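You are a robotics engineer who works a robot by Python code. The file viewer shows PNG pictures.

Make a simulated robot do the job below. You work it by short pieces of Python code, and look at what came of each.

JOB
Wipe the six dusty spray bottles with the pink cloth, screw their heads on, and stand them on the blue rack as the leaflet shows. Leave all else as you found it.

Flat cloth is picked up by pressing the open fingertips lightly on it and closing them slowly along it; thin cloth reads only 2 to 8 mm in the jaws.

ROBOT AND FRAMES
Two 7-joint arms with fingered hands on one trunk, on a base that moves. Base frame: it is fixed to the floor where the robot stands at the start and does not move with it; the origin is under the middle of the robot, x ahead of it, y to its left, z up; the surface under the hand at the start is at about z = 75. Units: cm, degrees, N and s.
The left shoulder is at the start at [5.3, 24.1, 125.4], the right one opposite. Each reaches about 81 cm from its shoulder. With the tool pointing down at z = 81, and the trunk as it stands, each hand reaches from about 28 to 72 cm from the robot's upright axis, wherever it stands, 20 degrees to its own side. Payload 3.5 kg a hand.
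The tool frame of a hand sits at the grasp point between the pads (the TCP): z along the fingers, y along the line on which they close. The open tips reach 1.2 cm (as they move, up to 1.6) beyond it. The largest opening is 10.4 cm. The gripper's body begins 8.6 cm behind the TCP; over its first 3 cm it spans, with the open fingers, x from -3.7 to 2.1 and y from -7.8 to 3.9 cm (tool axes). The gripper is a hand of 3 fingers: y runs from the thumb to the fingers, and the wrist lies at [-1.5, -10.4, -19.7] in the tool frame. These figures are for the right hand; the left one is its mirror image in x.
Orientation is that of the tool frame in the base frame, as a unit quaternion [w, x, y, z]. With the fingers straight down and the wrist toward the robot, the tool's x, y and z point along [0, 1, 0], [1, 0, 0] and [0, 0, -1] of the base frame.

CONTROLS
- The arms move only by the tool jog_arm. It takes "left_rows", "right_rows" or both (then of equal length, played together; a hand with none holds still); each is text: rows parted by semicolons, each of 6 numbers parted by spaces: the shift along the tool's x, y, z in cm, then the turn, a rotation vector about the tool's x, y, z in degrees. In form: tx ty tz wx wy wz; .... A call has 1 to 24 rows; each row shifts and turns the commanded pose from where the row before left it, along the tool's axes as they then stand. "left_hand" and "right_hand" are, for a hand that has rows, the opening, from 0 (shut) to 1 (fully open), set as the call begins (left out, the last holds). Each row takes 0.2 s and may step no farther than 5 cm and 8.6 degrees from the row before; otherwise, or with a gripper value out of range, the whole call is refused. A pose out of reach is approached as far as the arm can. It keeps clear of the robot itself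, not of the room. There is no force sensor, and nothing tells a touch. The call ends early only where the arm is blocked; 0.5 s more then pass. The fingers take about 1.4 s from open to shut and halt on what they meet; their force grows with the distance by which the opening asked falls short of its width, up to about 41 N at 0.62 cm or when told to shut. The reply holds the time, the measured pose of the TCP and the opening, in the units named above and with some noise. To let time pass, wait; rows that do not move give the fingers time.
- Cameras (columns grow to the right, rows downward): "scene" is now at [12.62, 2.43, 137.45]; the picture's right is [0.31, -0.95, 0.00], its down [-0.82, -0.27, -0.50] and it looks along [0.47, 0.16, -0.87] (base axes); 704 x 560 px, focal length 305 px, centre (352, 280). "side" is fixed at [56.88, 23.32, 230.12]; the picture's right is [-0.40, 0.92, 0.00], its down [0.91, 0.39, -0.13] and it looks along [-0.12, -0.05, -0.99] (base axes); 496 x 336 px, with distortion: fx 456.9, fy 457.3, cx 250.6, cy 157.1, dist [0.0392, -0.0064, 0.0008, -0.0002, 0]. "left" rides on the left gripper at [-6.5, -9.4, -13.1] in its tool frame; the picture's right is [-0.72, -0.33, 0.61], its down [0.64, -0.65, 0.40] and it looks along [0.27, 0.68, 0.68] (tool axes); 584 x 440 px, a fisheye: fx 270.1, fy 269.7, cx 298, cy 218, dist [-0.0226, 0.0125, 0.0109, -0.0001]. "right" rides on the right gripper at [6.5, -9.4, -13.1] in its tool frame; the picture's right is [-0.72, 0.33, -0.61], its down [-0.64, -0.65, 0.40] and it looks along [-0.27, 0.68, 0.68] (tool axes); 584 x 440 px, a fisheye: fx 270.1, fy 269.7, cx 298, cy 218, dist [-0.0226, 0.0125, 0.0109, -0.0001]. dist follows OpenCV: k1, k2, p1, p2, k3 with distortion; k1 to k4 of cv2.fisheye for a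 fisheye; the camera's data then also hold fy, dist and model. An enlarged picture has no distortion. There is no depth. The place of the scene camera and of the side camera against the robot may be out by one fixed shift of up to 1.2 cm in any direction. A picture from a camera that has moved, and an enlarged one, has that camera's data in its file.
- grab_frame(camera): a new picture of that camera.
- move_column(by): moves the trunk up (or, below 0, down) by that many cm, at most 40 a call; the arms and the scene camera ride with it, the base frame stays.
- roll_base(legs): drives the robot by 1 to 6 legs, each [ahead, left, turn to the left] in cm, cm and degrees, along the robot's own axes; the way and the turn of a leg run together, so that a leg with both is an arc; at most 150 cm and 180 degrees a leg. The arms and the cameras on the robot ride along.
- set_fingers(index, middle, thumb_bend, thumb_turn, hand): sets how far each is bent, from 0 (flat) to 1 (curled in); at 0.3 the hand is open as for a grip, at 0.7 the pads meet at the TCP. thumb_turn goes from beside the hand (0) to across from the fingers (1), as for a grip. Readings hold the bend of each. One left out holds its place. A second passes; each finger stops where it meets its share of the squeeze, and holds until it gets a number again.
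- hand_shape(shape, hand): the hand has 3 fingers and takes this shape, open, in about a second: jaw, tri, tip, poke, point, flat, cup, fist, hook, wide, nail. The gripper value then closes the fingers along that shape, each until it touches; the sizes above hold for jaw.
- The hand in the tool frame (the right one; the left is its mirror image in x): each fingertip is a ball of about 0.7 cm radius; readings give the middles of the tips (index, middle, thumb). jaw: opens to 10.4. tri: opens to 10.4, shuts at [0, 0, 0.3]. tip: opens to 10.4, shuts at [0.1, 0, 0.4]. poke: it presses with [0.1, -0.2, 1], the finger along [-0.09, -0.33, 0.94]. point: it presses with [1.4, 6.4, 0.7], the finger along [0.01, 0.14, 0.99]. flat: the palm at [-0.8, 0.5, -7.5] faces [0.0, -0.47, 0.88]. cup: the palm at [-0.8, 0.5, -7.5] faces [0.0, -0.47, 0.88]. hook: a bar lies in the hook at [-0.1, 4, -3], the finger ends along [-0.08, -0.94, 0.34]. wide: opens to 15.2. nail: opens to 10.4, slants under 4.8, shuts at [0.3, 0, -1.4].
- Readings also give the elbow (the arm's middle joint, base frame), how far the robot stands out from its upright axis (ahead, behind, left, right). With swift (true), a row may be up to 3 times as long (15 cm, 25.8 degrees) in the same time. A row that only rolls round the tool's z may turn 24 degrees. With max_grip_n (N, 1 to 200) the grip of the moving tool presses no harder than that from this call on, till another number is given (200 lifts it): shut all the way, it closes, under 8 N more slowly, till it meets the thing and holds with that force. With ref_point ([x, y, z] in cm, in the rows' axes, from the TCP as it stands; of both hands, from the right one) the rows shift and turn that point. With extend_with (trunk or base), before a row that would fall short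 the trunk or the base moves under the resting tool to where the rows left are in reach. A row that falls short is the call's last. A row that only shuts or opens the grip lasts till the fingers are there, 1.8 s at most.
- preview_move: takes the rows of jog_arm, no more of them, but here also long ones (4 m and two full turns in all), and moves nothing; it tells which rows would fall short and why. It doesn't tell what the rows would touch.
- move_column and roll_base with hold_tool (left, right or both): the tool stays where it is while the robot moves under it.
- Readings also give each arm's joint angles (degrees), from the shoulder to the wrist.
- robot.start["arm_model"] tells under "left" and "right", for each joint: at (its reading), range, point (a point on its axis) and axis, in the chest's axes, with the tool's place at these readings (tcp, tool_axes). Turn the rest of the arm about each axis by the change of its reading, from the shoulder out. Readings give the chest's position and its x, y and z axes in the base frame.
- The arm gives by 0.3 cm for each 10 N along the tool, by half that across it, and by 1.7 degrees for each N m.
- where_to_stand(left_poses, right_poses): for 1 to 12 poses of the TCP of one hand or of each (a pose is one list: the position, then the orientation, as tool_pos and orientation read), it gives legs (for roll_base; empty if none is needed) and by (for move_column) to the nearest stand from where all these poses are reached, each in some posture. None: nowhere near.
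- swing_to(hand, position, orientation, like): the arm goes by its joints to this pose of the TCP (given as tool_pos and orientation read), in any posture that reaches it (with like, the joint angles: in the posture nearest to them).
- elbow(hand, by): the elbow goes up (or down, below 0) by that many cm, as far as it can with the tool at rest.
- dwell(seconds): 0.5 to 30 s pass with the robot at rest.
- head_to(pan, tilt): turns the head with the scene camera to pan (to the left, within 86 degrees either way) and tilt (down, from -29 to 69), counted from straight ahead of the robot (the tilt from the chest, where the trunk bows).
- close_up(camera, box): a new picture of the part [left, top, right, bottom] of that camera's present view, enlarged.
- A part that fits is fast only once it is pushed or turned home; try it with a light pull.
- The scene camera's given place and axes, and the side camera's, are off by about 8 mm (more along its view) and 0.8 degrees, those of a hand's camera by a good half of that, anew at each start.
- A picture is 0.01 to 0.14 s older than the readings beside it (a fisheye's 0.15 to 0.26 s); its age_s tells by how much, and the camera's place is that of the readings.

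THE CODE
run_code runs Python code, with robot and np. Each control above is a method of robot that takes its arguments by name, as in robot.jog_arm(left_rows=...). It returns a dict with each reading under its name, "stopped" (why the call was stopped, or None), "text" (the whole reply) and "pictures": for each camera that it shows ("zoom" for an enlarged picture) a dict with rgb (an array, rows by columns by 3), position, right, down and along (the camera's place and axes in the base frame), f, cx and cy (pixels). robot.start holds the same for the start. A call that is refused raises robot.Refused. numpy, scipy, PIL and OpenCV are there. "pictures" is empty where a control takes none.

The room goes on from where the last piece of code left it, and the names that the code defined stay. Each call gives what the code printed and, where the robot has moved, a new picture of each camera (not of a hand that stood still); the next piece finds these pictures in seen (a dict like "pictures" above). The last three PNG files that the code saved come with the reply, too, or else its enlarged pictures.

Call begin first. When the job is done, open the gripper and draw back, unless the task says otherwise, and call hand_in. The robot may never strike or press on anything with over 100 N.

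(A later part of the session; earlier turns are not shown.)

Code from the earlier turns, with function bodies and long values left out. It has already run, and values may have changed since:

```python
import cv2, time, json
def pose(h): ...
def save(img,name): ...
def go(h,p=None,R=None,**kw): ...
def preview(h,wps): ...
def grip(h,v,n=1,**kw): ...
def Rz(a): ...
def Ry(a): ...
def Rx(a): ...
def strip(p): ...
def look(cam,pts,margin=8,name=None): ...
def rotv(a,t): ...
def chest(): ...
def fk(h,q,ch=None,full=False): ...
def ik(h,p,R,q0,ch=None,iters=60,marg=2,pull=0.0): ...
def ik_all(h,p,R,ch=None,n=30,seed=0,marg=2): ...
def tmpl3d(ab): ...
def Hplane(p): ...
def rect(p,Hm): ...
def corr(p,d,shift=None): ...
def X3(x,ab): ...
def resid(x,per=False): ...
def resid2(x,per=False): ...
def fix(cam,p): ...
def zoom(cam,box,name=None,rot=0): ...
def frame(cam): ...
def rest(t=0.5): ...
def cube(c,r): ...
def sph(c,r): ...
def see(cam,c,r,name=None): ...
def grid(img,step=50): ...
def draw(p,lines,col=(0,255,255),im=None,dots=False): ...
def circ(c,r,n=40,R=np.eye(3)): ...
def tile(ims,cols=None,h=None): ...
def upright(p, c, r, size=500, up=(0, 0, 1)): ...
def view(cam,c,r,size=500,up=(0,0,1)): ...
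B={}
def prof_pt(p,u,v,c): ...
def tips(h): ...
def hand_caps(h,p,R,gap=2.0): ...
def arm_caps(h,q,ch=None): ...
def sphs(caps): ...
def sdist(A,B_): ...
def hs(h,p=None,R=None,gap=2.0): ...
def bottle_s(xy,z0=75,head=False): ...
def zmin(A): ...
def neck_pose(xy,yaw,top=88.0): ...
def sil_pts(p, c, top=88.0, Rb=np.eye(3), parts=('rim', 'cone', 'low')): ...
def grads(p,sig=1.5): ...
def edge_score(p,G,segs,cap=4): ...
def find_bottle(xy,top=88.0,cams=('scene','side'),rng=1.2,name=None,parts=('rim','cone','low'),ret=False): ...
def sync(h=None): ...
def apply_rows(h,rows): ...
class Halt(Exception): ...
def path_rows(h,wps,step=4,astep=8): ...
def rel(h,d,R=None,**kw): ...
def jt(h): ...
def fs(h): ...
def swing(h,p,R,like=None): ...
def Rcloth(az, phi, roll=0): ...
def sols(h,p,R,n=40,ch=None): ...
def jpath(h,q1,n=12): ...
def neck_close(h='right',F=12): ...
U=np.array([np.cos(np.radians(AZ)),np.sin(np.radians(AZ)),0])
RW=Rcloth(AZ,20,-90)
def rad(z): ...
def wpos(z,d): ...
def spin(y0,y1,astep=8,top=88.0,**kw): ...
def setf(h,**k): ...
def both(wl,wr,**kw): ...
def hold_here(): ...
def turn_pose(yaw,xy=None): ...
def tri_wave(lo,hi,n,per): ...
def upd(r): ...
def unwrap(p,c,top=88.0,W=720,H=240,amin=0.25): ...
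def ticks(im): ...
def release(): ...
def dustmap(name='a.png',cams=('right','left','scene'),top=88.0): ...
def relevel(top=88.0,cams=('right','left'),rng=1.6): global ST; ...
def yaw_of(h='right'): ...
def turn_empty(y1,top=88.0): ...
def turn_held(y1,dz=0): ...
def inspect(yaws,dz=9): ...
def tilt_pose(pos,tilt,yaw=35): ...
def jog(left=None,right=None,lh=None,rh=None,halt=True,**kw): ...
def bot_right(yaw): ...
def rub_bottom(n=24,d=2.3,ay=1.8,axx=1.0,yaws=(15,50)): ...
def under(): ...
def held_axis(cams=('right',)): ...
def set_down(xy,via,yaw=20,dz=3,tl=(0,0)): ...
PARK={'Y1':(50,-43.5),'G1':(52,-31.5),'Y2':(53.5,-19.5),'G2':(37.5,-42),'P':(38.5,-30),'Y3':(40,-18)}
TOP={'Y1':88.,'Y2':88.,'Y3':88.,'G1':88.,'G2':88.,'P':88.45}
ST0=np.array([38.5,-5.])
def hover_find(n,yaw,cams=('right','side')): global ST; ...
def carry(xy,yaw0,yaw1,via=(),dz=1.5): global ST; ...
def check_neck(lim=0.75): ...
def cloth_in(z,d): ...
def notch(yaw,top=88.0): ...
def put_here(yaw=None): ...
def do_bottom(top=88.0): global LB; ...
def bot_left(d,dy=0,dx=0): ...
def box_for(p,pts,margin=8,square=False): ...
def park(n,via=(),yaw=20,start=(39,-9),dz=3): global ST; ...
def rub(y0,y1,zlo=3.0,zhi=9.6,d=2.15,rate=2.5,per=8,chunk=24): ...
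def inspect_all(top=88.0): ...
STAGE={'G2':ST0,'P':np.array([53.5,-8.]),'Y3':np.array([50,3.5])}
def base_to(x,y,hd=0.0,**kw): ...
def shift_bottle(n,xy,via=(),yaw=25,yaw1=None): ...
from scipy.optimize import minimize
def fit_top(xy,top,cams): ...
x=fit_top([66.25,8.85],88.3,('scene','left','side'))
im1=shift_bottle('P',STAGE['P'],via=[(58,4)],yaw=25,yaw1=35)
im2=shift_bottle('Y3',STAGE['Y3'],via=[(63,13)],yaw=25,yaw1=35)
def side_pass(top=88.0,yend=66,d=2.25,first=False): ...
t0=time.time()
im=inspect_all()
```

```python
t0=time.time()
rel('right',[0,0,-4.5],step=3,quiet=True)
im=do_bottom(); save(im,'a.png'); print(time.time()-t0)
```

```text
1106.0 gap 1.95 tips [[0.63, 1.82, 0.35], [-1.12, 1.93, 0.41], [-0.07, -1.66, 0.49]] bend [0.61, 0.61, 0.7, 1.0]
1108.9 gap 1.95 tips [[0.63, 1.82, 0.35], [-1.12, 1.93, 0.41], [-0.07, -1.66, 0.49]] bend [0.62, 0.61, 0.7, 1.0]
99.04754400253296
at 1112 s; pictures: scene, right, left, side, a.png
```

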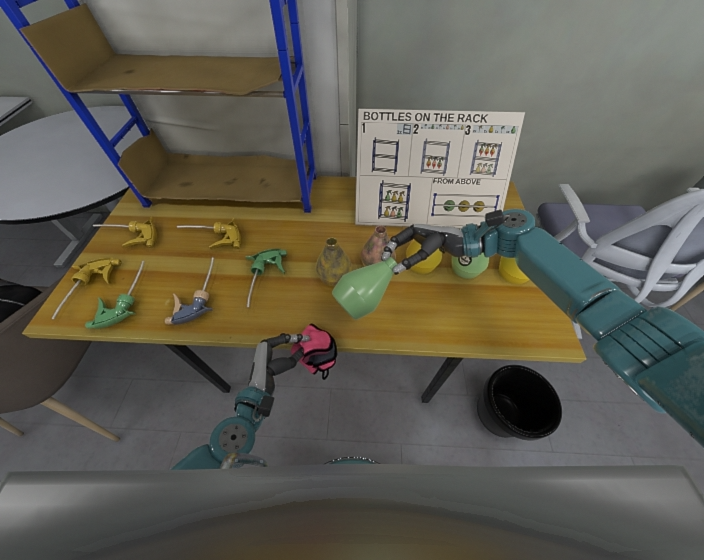

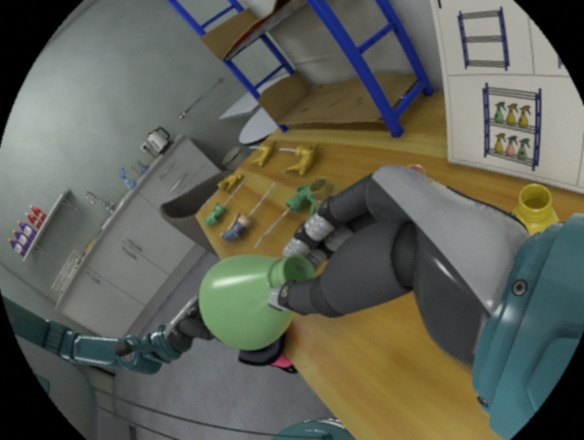

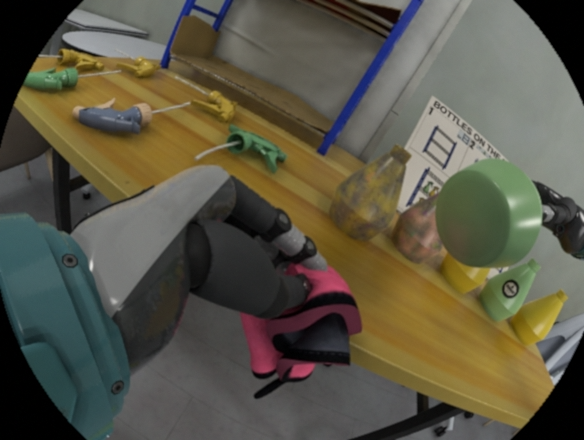

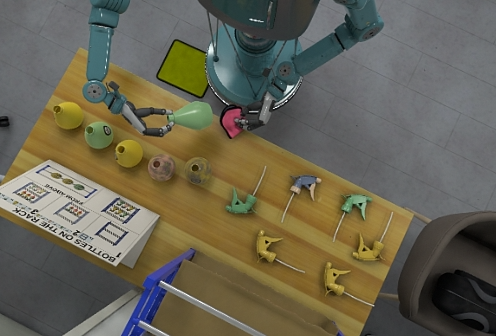

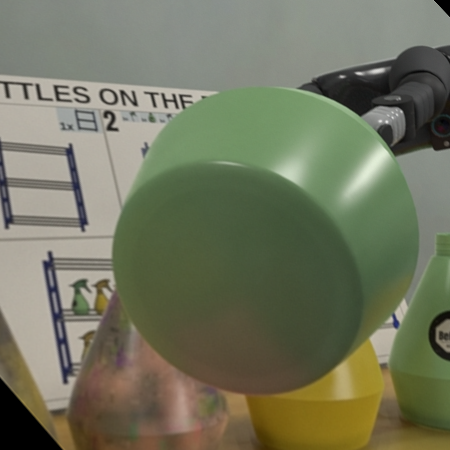

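```python
t0=time.time()
im=park('G2',[(38.5,-25)]); 
pl,Rl=pose('left'); im2=tile([view('scene',pl+Rl[:,2],7,400)['rgb'],view('left',pl,5,400)['rgb']])
hover_find('P',25); notch(25,TOP['P']); carry(ST0,25,85,dz=1.2)
side_pass(TOP['P']); rest()
save(tile([im,im2,dustmap()],1),'a.png'); print(fs('left'),time.time()-t0)
```

```text
tilt in hand [0.5 3. ]
G2 parked [ 37.4  -42.15  88.  ]
P found [53.45 -8.1  88.16] shift [ 0.15 -0.15]
notch 1132.9 gap 1.99 tips [[0.7, 1.78, 0.46], [-1.18, 1.94, 0.35], [-0.47, -1.51, 0.38]] bend [0.61, 0.61, 0.68, 1.0] err [-0.01  0.03  0.13]
bottle at [38.45 -5.35 88.16] moved [-0.05 -0.35]
notch 1145.5 gap 1.70 tips [[0.74, 1.56, 0.42], [-1.07, 1.97, 0.52], [-0.19, -1.39, 0.45]] bend [0.62, 0.59, 0.68, 1.0] err [0.14 0.06 0.19]
  rubbed to 66 1155.7 gap 1.99 tips [[0.39, 2.16, 0.37], [-1.06, 2.1, 0.49], [-0.39, -1.35, 0.39]] bend [0.59, 0.58, 0.7, 1.0]
1157.5 gap 0.00 tips [[-0.9, 0.36, 0.37], [1.15, 0.94, 0.52], [0.39, -0.74, 0.22]] bend [0.71, 0.67, 0.7, 1.0] 273.2833604812622
at 1158 s; pictures: scene, right, left, side, f.png, a.png
```

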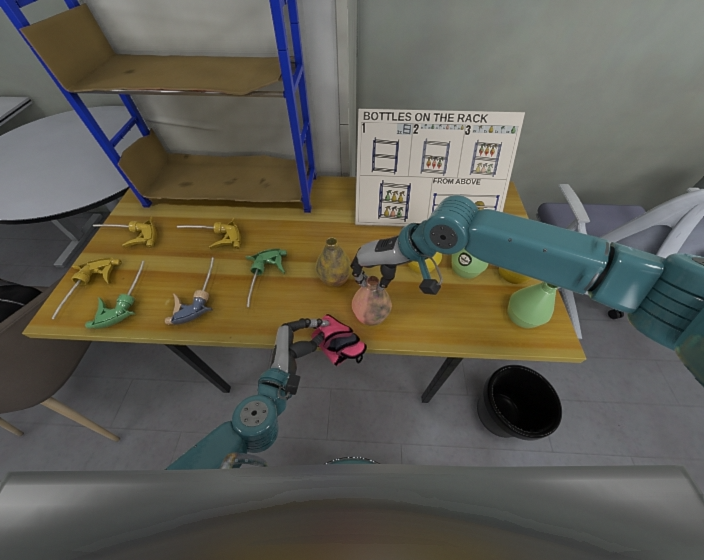

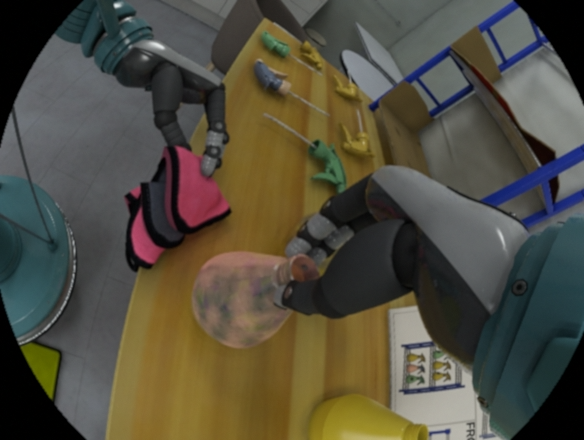

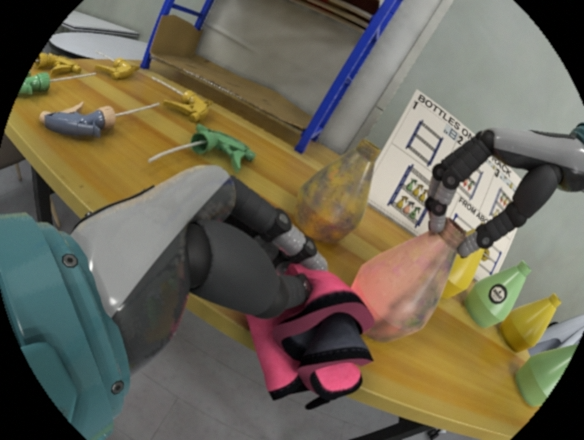

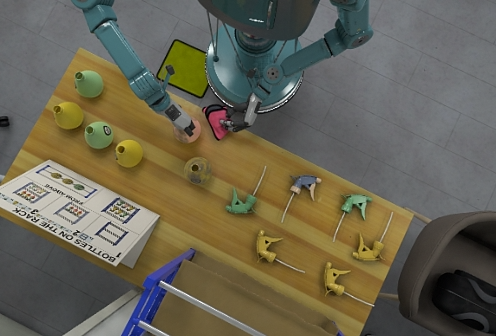

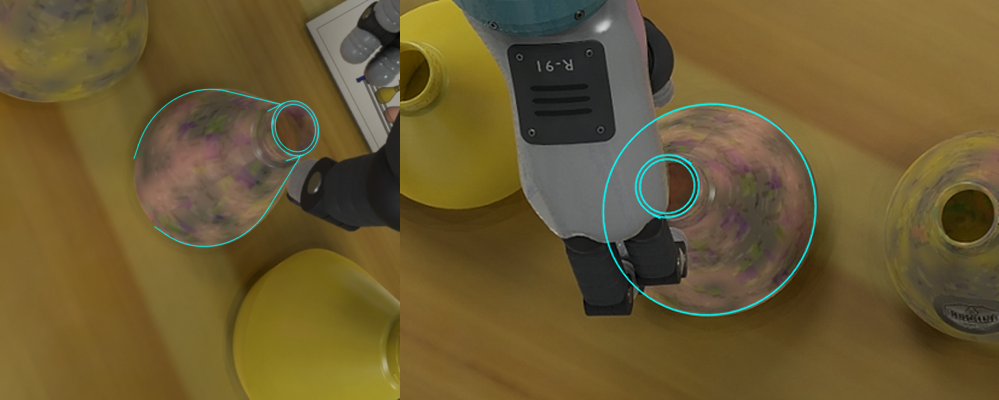

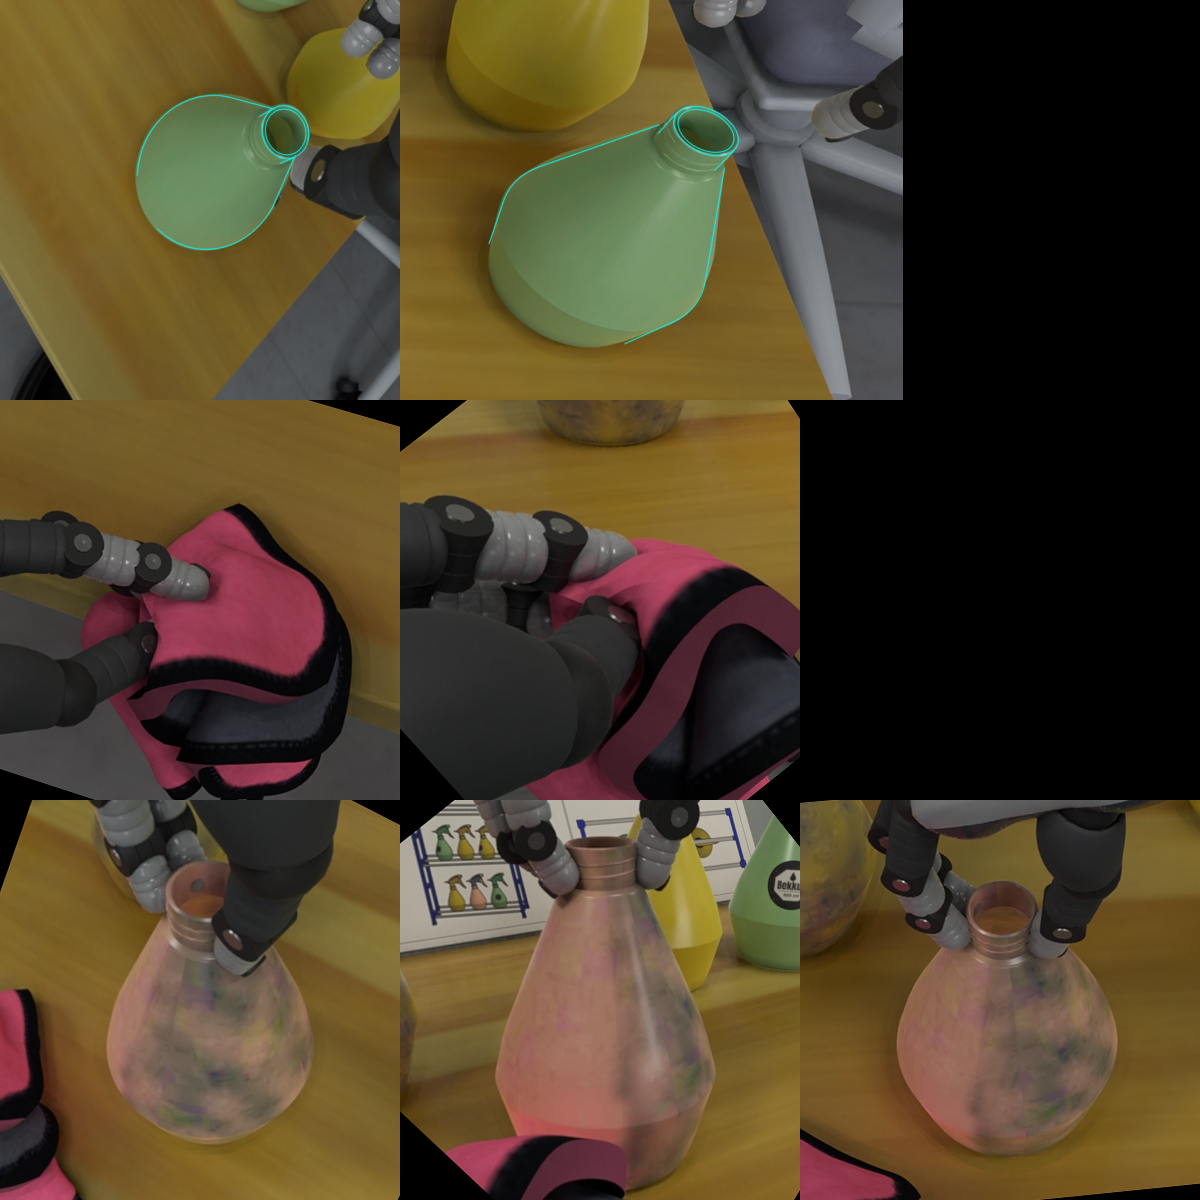

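```python
t0=time.time()
for k in range(4): side_pass(TOP['P'],d=2.3)
im=inspect_all(TOP['P']); save(im,'a.png'); print(time.time()-t0)
```

```text
bottle at [38.35 -5.6  88.16] moved [-0.1  -0.25]
notch 1172.5 gap 1.98 tips [[0.62, 1.52, 0.38], [-1.08, 1.7, 0.47], [-0.31, -1.82, 0.47]] bend [0.63, 0.62, 0.68, 1.0] err [-0.11 -0.   -0.1 ]
  rubbed to 66 1182.5 gap 2.05 tips [[0.58, 1.38, 0.28], [-1.11, 1.53, 0.32], [-0.34, -2.09, 0.58]] bend [0.66, 0.64, 0.68, 1.0]
bottle at [38.05 -5.8  88.16] moved [-0.3 -0.2]
notch 1196.1 gap 1.99 tips [[0.6, 1.8, 0.39], [-1.07, 1.81, 0.37], [-0.31, -1.52, 0.42]] bend [0.61, 0.61, 0.68, 1.0] err [-0.29  0.03  0.  ]
  rubbed to 66 1206.1 gap 2.00 tips [[0.55, 1.72, 0.42], [-1.25, 2.04, 0.52], [-0.72, -1.53, 0.48]] bend [0.62, 0.59, 0.7, 1.0]
bottle at [38.15 -5.9  88.16] moved [ 0.1 -0.1]
notch 1217.5 gap 1.91 tips [[0.56, 1.75, 0.41], [-1.1, 1.86, 0.52], [-0.25, -1.6, 0.47]] bend [0.63, 0.6, 0.68, 1.0] err [ 0.03  0.05 -0.18]
  rubbed to 66 1227.6 gap 1.90 tips [[0.61, 1.52, 0.3], [-1.1, 1.75, 0.55], [-0.45, -1.6, 0.51]] bend [0.64, 0.61, 0.69, 1.0]
bottle at [37.95 -6.15 88.16] moved [-0.2  -0.25]
notch 1238.3 gap 1.56 tips [[0.59, 1.78, 0.48], [-1.2, 2.06, 0.55], [-0.09, -1.17, 0.4]] bend [0.61, 0.58, 0.69, 1.0] err [-0.11 -0.02  0.05]
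  rubbed to 66 1248.1 gap 1.44 tips [[0.59, 1.78, 0.48], [-1.2, 2.06, 0.55], [0.01, -1.22, 0.46]] bend [0.62, 0.59, 0.69, 1.0]
bottle at [37.85 -6.9  88.16] moved [-0.1  -0.75]
notch 1261.8 gap 1.88 tips [[0.63, 1.8, 0.34], [-1.08, 2.1, 0.51], [-0.27, -1.39, 0.54]] bend [0.61, 0.59, 0.69, 1.0] err [-0.17 -0.1  -0.12]
bottle at [37.35 -7.05 88.16] moved [-0.5  -0.15]
notch 1285.4 gap 1.90 tips [[0.53, 1.69, 0.4], [-1.11, 1.92, 0.45], [-0.26, -1.54, 0.48]] bend [0.62, 0.61, 0.68, 1.0] err [-0.02 -0.    0.03]
1066.469631910324
at 1291 s; pictures: scene, right, left, side, a.png
```

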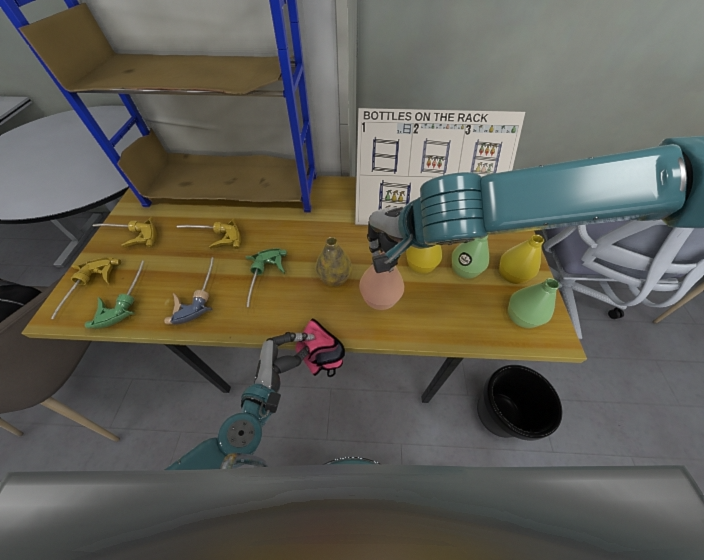

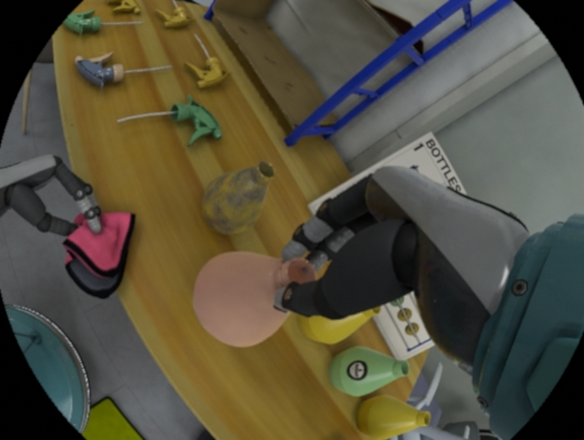

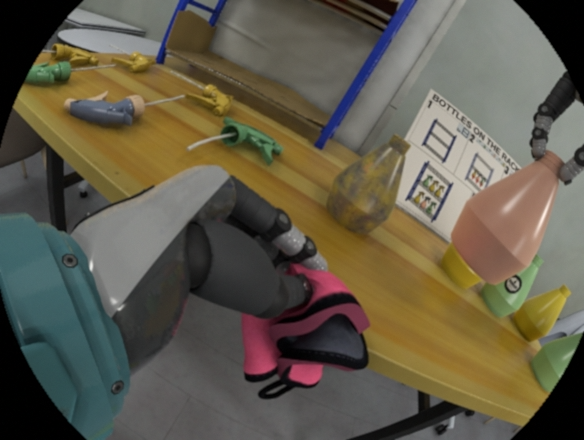

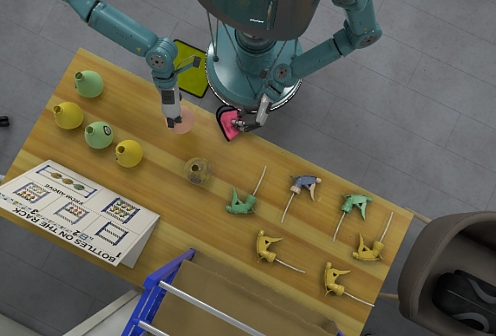

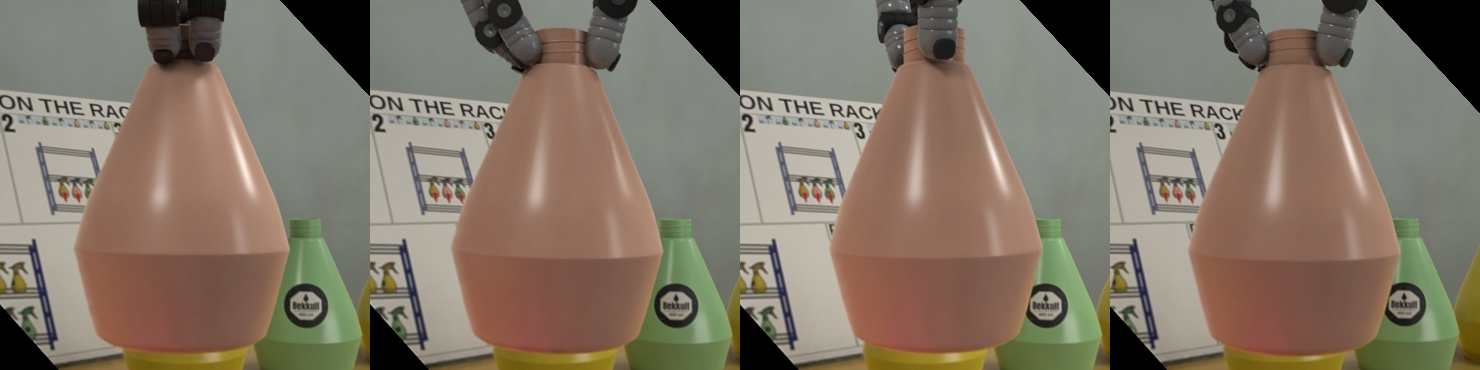

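```python
t0=time.time()
rel('right',[0,0,-4.5],step=3,quiet=True)
im=do_bottom(TOP['P']); save(im,'a.png'); print(time.time()-t0)
```

```text
1300.9 gap 1.79 tips [[0.58, 1.66, 0.55], [-1.26, 2.05, 0.48], [-0.46, -1.36, 0.53]] bend [0.62, 0.59, 0.7, 1.0]
1304.1 gap 1.83 tips [[0.58, 1.66, 0.55], [-1.26, 2.05, 0.48], [-0.46, -1.36, 0.53]] bend [0.62, 0.59, 0.7, 1.0]
123.46938276290894
at 1307 s; pictures: scene, right, left, side, a.png
```

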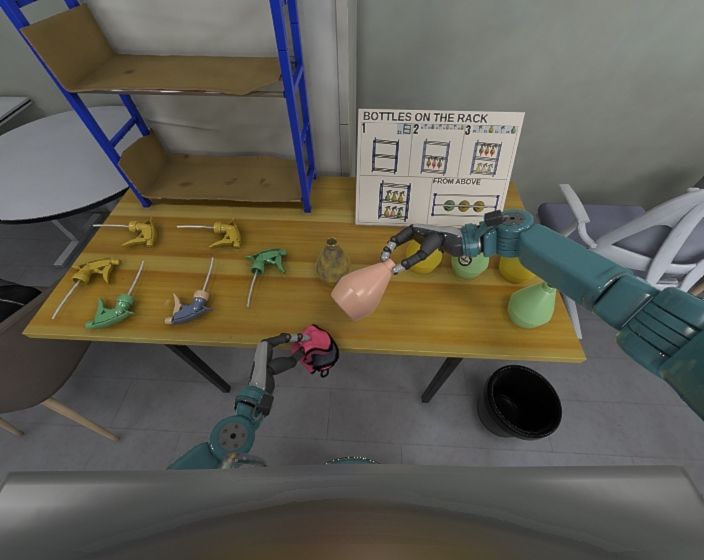

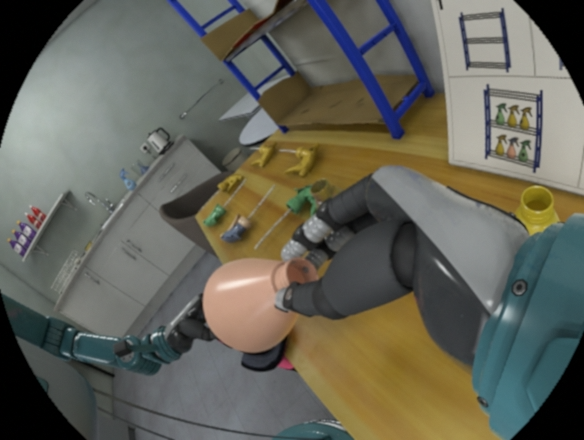

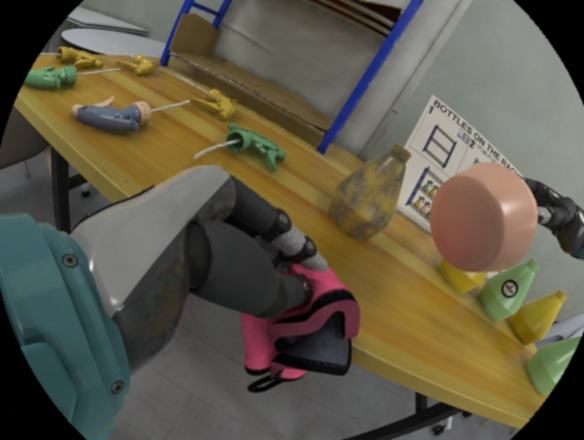

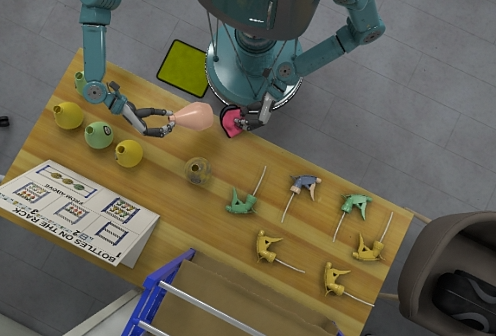

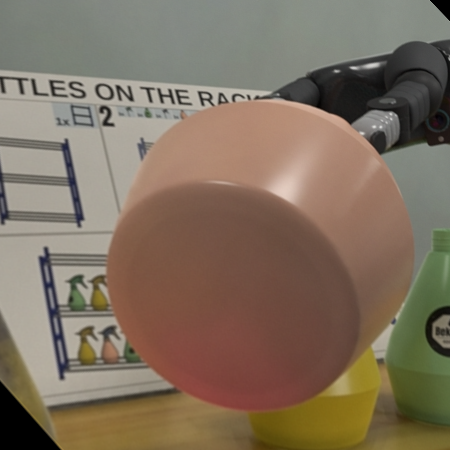

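```python
t0=time.time()
TOP['P']=88.05
im=park('P',[(39,-20)])
hover_find('Y3',25); notch(25); carry(ST0,25,85,dz=1.2)
side_pass(d=2.3); side_pass(d=2.3); rest()
save(tile([im,dustmap()],1),'a.png'); print(fs('left'),time.time()-t0)
```

```text
tilt in hand [1.5 6. ]
P parked [ 38.3  -30.15  88.05]
Y3 found [49.7   3.35 88.  ] shift [ 0. -0.]
notch 1328.5 gap 2.00 tips [[0.63, 1.83, 0.47], [-1.02, 1.88, 0.66], [-0.19, -1.63, 0.47]] bend [0.6, 0.6, 0.68, 1.0] err [-0.06  0.12  0.09]
bottle at [38.5  -5.75 88.  ] moved [ 0.   -0.75]
notch 1340.6 gap 2.07 tips [[0.71, 1.6, 0.42], [-1.26, 1.63, 0.58], [-0.24, -1.74, 0.65]] bend [0.63, 0.61, 0.69, 1.0] err [-0.04 -0.03 -0.08]
  rubbed to 66 1351.3 gap 2.27 tips [[0.58, 1.45, 0.39], [-1.23, 1.32, 0.2], [-0.55, -2.28, 0.57]] bend [0.65, 0.67, 0.7, 1.0]
bottle at [38.15 -6.   88.  ] moved [-0.35 -0.25]
notch 1364.6 gap 1.96 tips [[0.64, 1.71, 0.56], [-1.19, 1.85, 0.52], [-0.26, -1.59, 0.45]] bend [0.61, 0.6, 0.68, 1.0] err [-0.11  0.05  0.05]
  rubbed to 66 1374.5 gap 1.86 tips [[0.7, 1.89, 0.46], [-1.19, 2.05, 0.37], [-0.2, -1.44, 0.53]] bend [0.6, 0.6, 0.69, 1.0]
1376.2 gap 0.00 tips [[-0.9, 0.36, 0.37], [1.19, 1.01, 0.47], [0.41, -0.74, 0.19]] bend [0.71, 0.67, 0.7, 1.0] 545.9716548919678
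at 1377 s; pictures: scene, right, left, side, f.png, a.png
```

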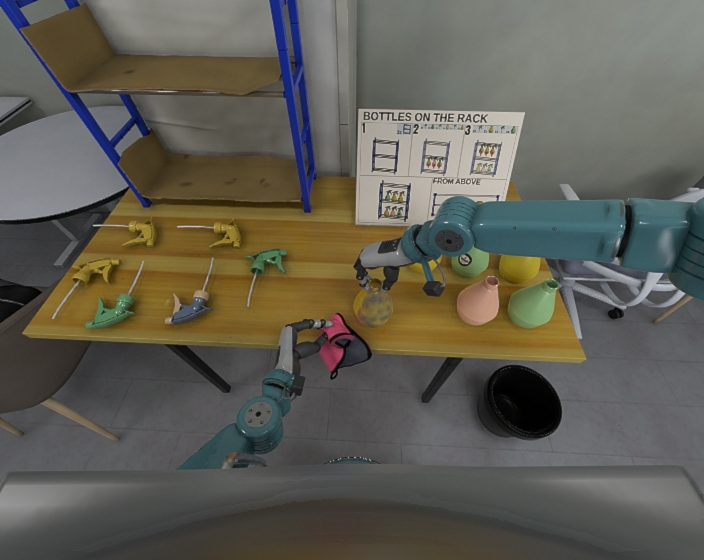

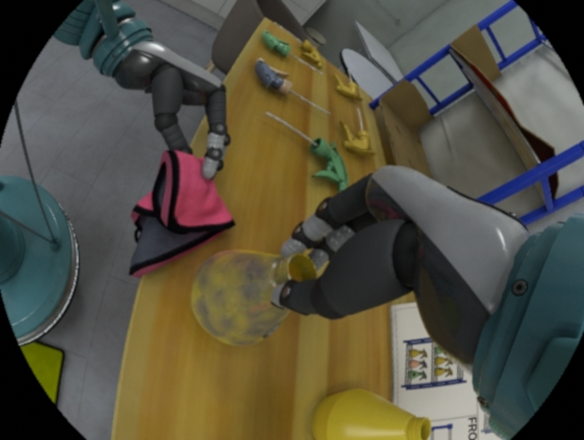

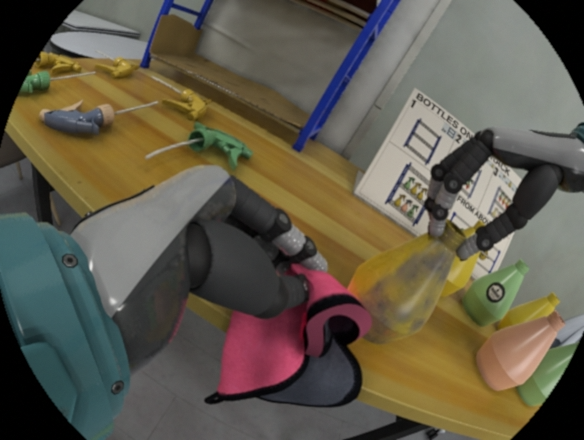

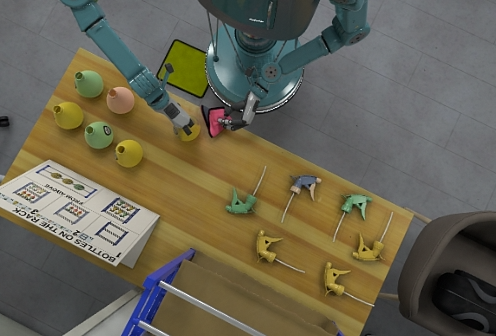

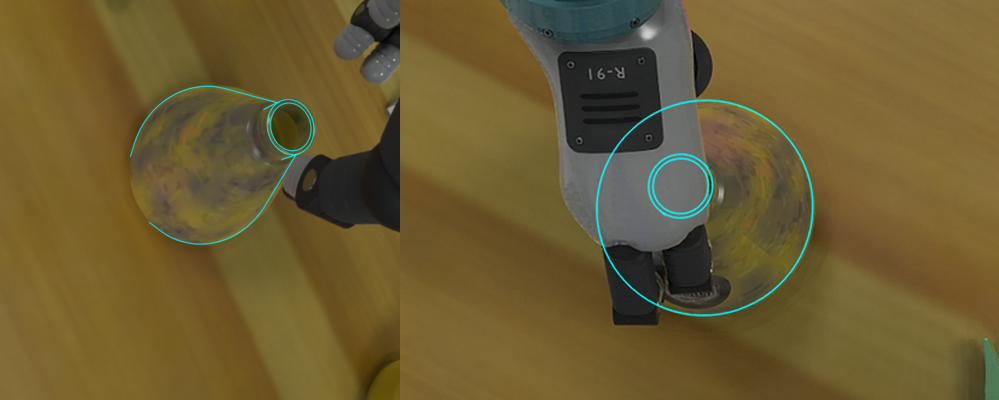

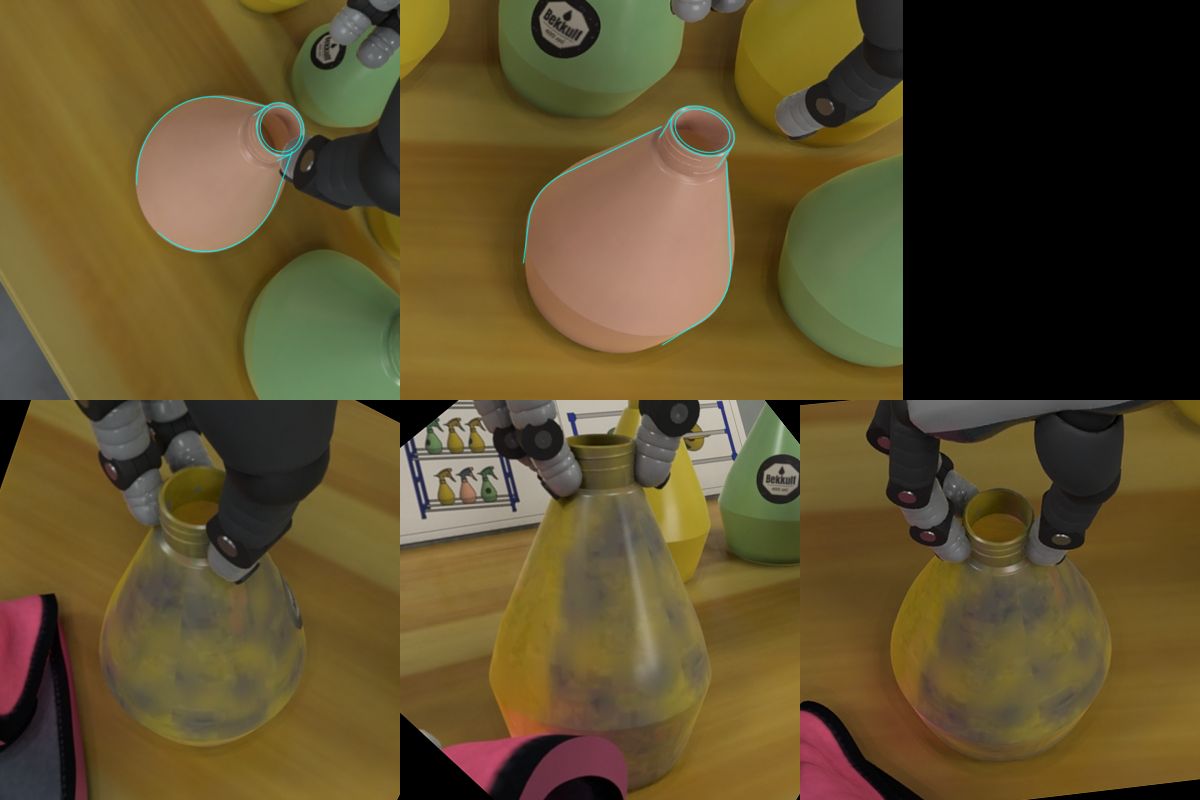

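```python
t0=time.time()
side_pass(d=2.2); rest()
pl,Rl=pose('left'); im2=tile([view('scene',pl+Rl[:,2]-[0,0,2],10,400)['rgb'],view('left',pl,6,400)['rgb'],view('right',pl-[0,0,2],10,400)['rgb']])
save(tile([im2,dustmap()],1),'a.png'); print(fs('left'),time.time()-t0)
```

```text
bottle at [38.   -6.15 88.  ] moved [-0.15 -0.15]
notch 1391.5 gap 1.97 tips [[0.56, 1.83, 0.54], [-1.14, 1.88, 0.46], [-0.27, -1.46, 0.5]] bend [0.61, 0.6, 0.68, 1.0] err [-0.1   0.06 -0.01]
  rubbed to 66 1401.4 gap 1.93 tips [[0.6, 1.82, 0.47], [-1.02, 2.09, 0.53], [-0.19, -1.44, 0.46]] bend [0.59, 0.59, 0.69, 1.0]
1403.2 gap 0.00 tips [[-0.9, 0.36, 0.37], [1.19, 1.01, 0.47], [0.41, -0.74, 0.19]] bend [0.71, 0.67, 0.7, 1.0] 226.9933886528015
at 1405 s; pictures: scene, left, side, a.png
```

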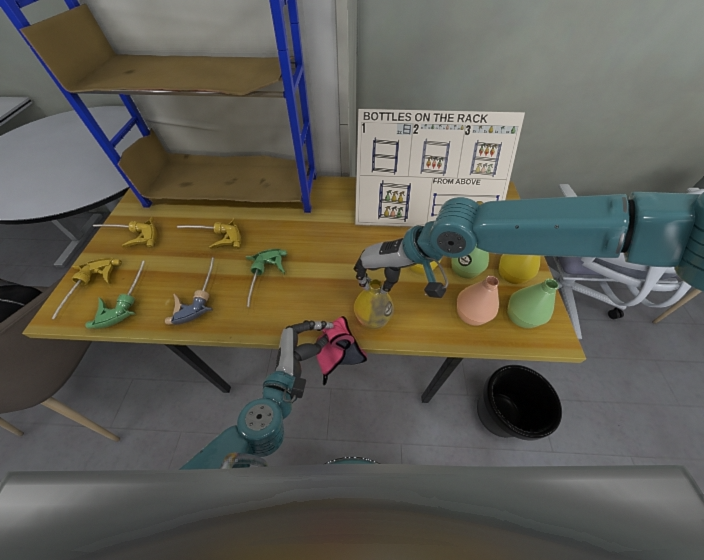

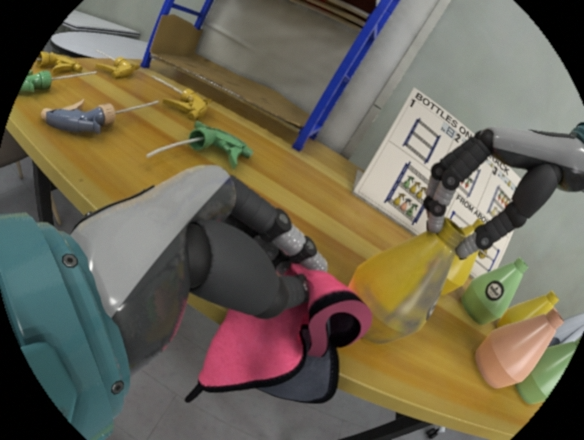

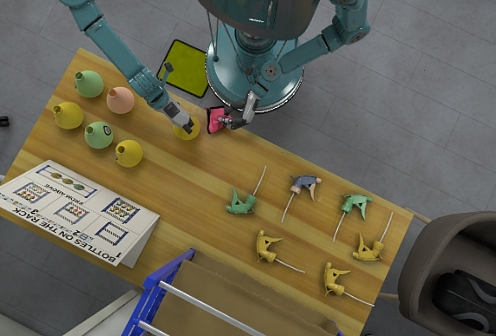

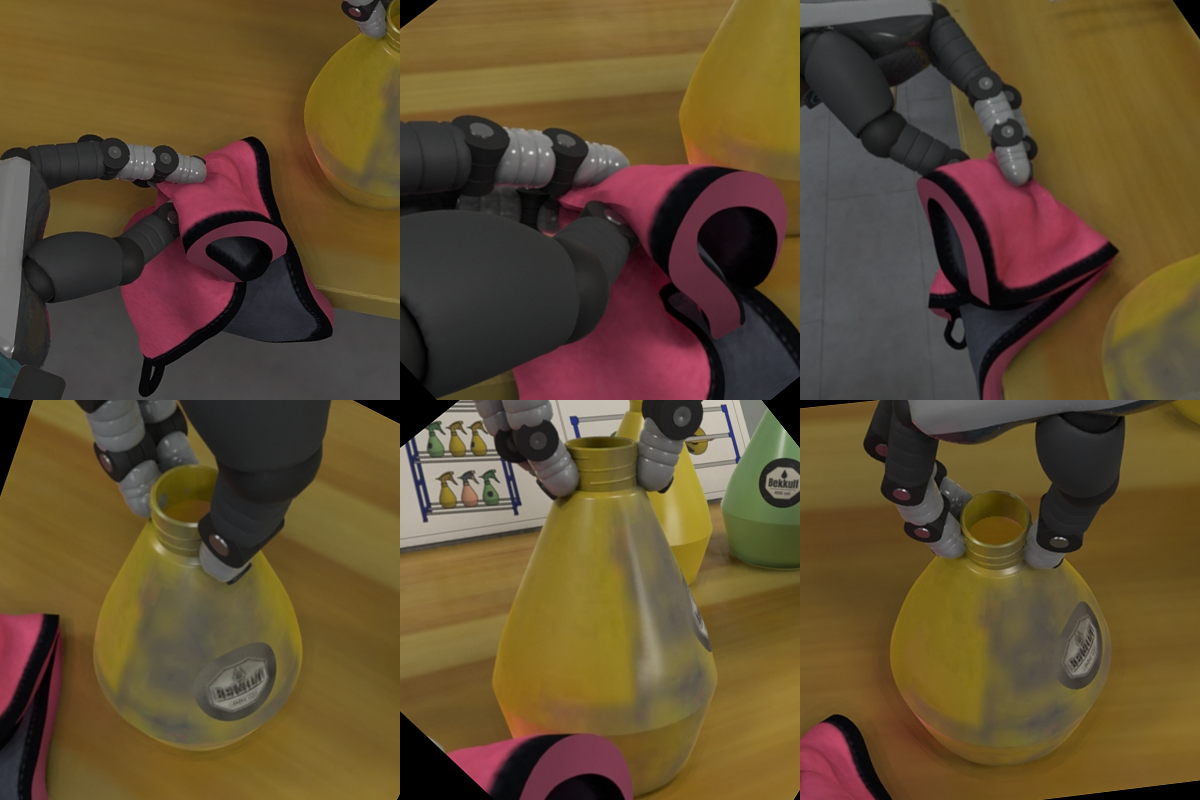

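```python
t0=time.time()
def side_pass(top=88.0,yend=66,d=2.25,first=False,zlo=2.8,zhi=9.4,n=32):
    if not first: relevel(top,rng=1.4)
    turn_empty(138,top); notch(138,top)
    y=rub(138,yend,zlo=zlo,zhi=zhi,d=d,rate=(138-yend)/n,chunk=8)
    if y>yend+1: raise Halt('grip at %.0f'%y)
for k in range(2): side_pass(d=2.0,zlo=2.3,zhi=8.8)
im=inspect_all(); save(im,'a.png'); print(time.time()-t0)
```

```text
bottle at [37.75 -6.15 88.  ] moved [-0.25  0.  ]
notch 1419.6 gap 1.88 tips [[0.67, 1.73, 0.5], [-1.2, 1.86, 0.43], [-0.17, -1.56, 0.51]] bend [0.62, 0.6, 0.68, 1.0] err [-0.25 -0.04  0.13]
  rubbed to 66 1429.5 gap 1.92 tips [[0.56, 1.8, 0.6], [-1.14, 1.98, 0.5], [-0.43, -1.47, 0.48]] bend [0.61, 0.59, 0.7, 1.0]
bottle at [37.95 -6.2  88.  ] moved [ 0.2  -0.05]
notch 1442.2 gap 1.96 tips [[0.57, 1.65, 0.41], [-1.12, 1.92, 0.53], [-0.3, -1.56, 0.49]] bend [0.62, 0.6, 0.68, 1.0] err [ 0.03 -0.   -0.01]
  rubbed to 66 1452.0 gap 1.83 tips [[0.59, 1.68, 0.48], [-1.21, 1.86, 0.4], [-0.07, -1.57, 0.53]] bend [0.63, 0.61, 0.7, 1.0]
bottle at [38.  -6.5 88. ] moved [ 0.05 -0.3 ]
notch 1462.7 gap 1.90 tips [[0.72, 1.78, 0.44], [-1.1, 2.02, 0.5], [-0.18, -1.57, 0.4]] bend [0.6, 0.59, 0.68, 1.0] err [-0.16 -0.11 -0.09]
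bottle at [38.1  -6.25 88.  ] moved [0.1  0.25]
notch 1486.5 gap 1.94 tips [[0.68, 1.73, 0.47], [-1.23, 1.9, 0.48], [-0.27, -1.57, 0.41]] bend [0.61, 0.6, 0.68, 1.0] err [-0.01 -0.01 -0.01]
547.4395935535431
at 1491 s; pictures: scene, right, left, side, a.png
```

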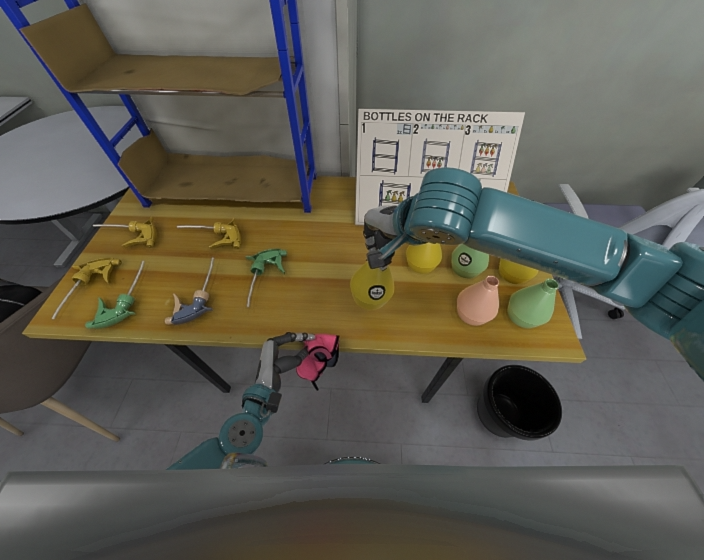

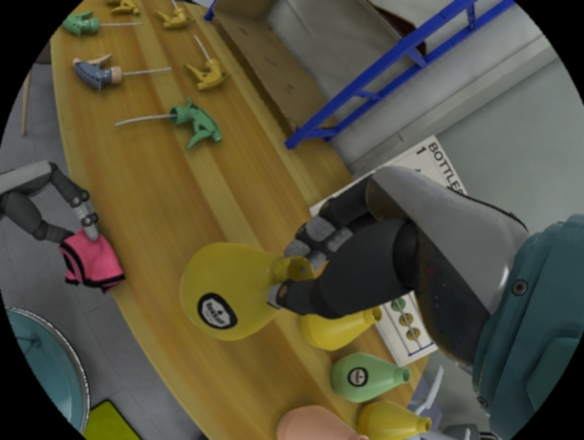

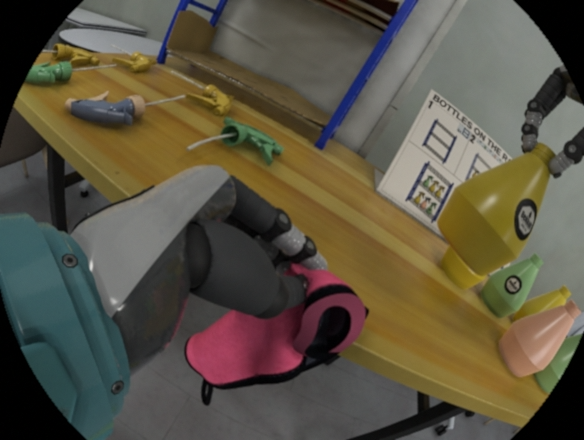

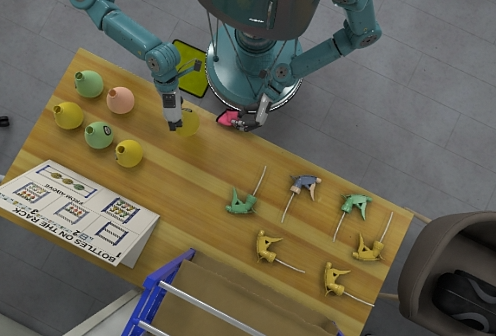

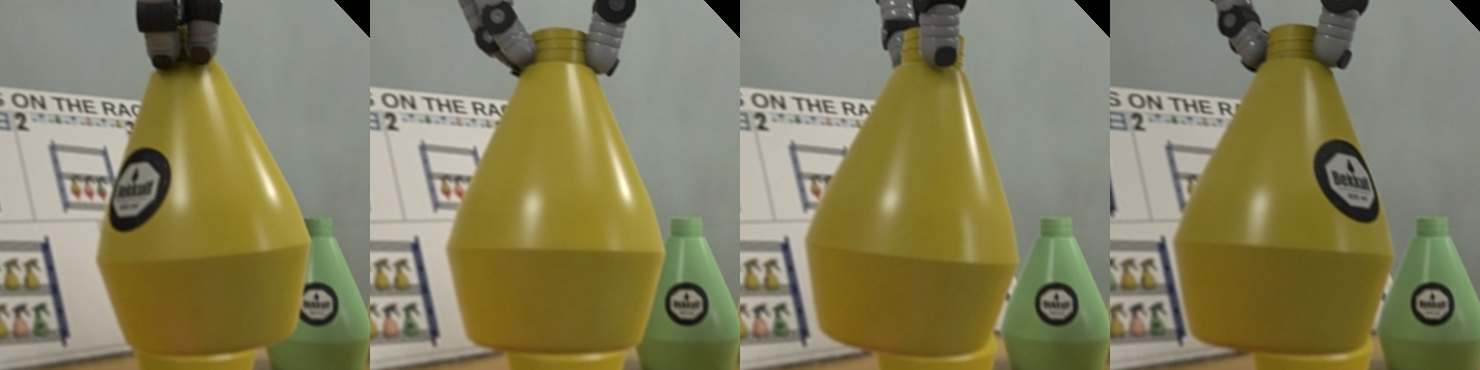

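```python
t0=time.time()
rel('right',[0,0,-4.5],step=3,quiet=True)
im=do_bottom(87.8); save(im,'a.png'); print(time.time()-t0)
```

```text
1501.4 gap 1.88 tips [[0.72, 1.23, 0.31], [-1.03, 1.8, 0.4], [-0.88, -1.61, 0.55]] bend [0.66, 0.61, 0.7, 1.0]
1504.4 gap 1.88 tips [[0.72, 1.23, 0.31], [-1.03, 1.8, 0.4], [-0.88, -1.61, 0.55]] bend [0.66, 0.61, 0.7, 1.0]
70.99364066123962
at 1507 s; pictures: scene, right, left, side, a.png
```

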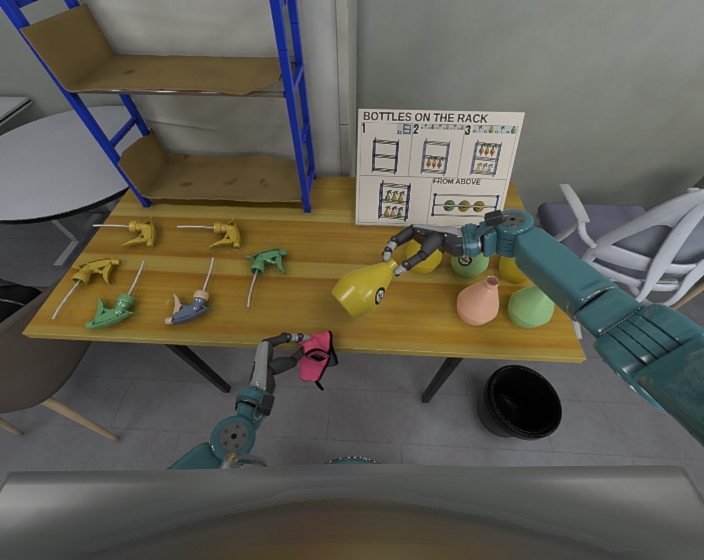

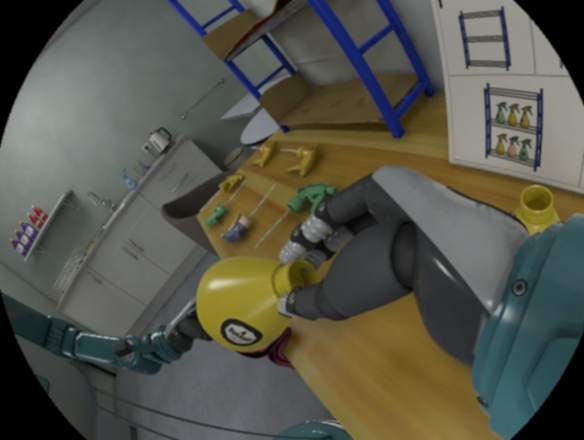

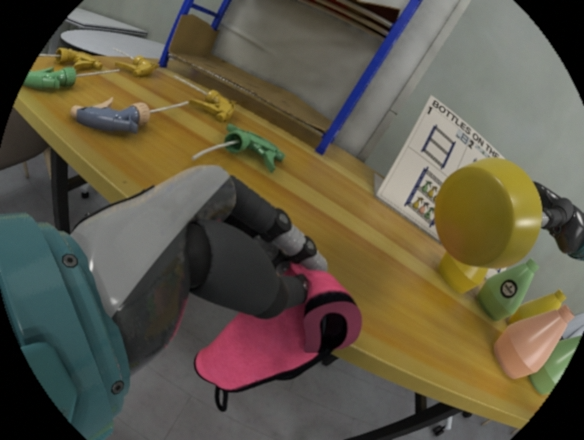

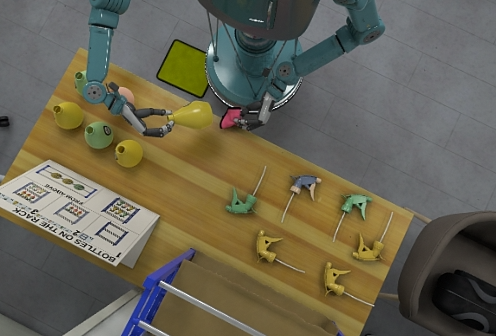

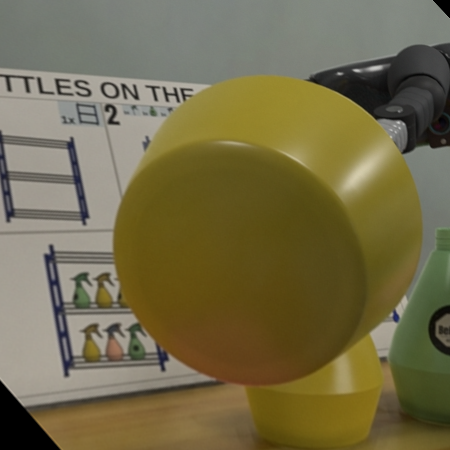

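```python
t0=time.time()
PARK['Y3']=(52,-7.5)
im=park('Y3',start=(42,-8)); save(im,'a.png'); print(time.time()-t0)
```

```text
tilt in hand [1.5 3. ]
Y3 parked [52.05 -7.1  88.  ]
37.298476696014404
at 1518 s; pictures: scene, right, side, a.png
```

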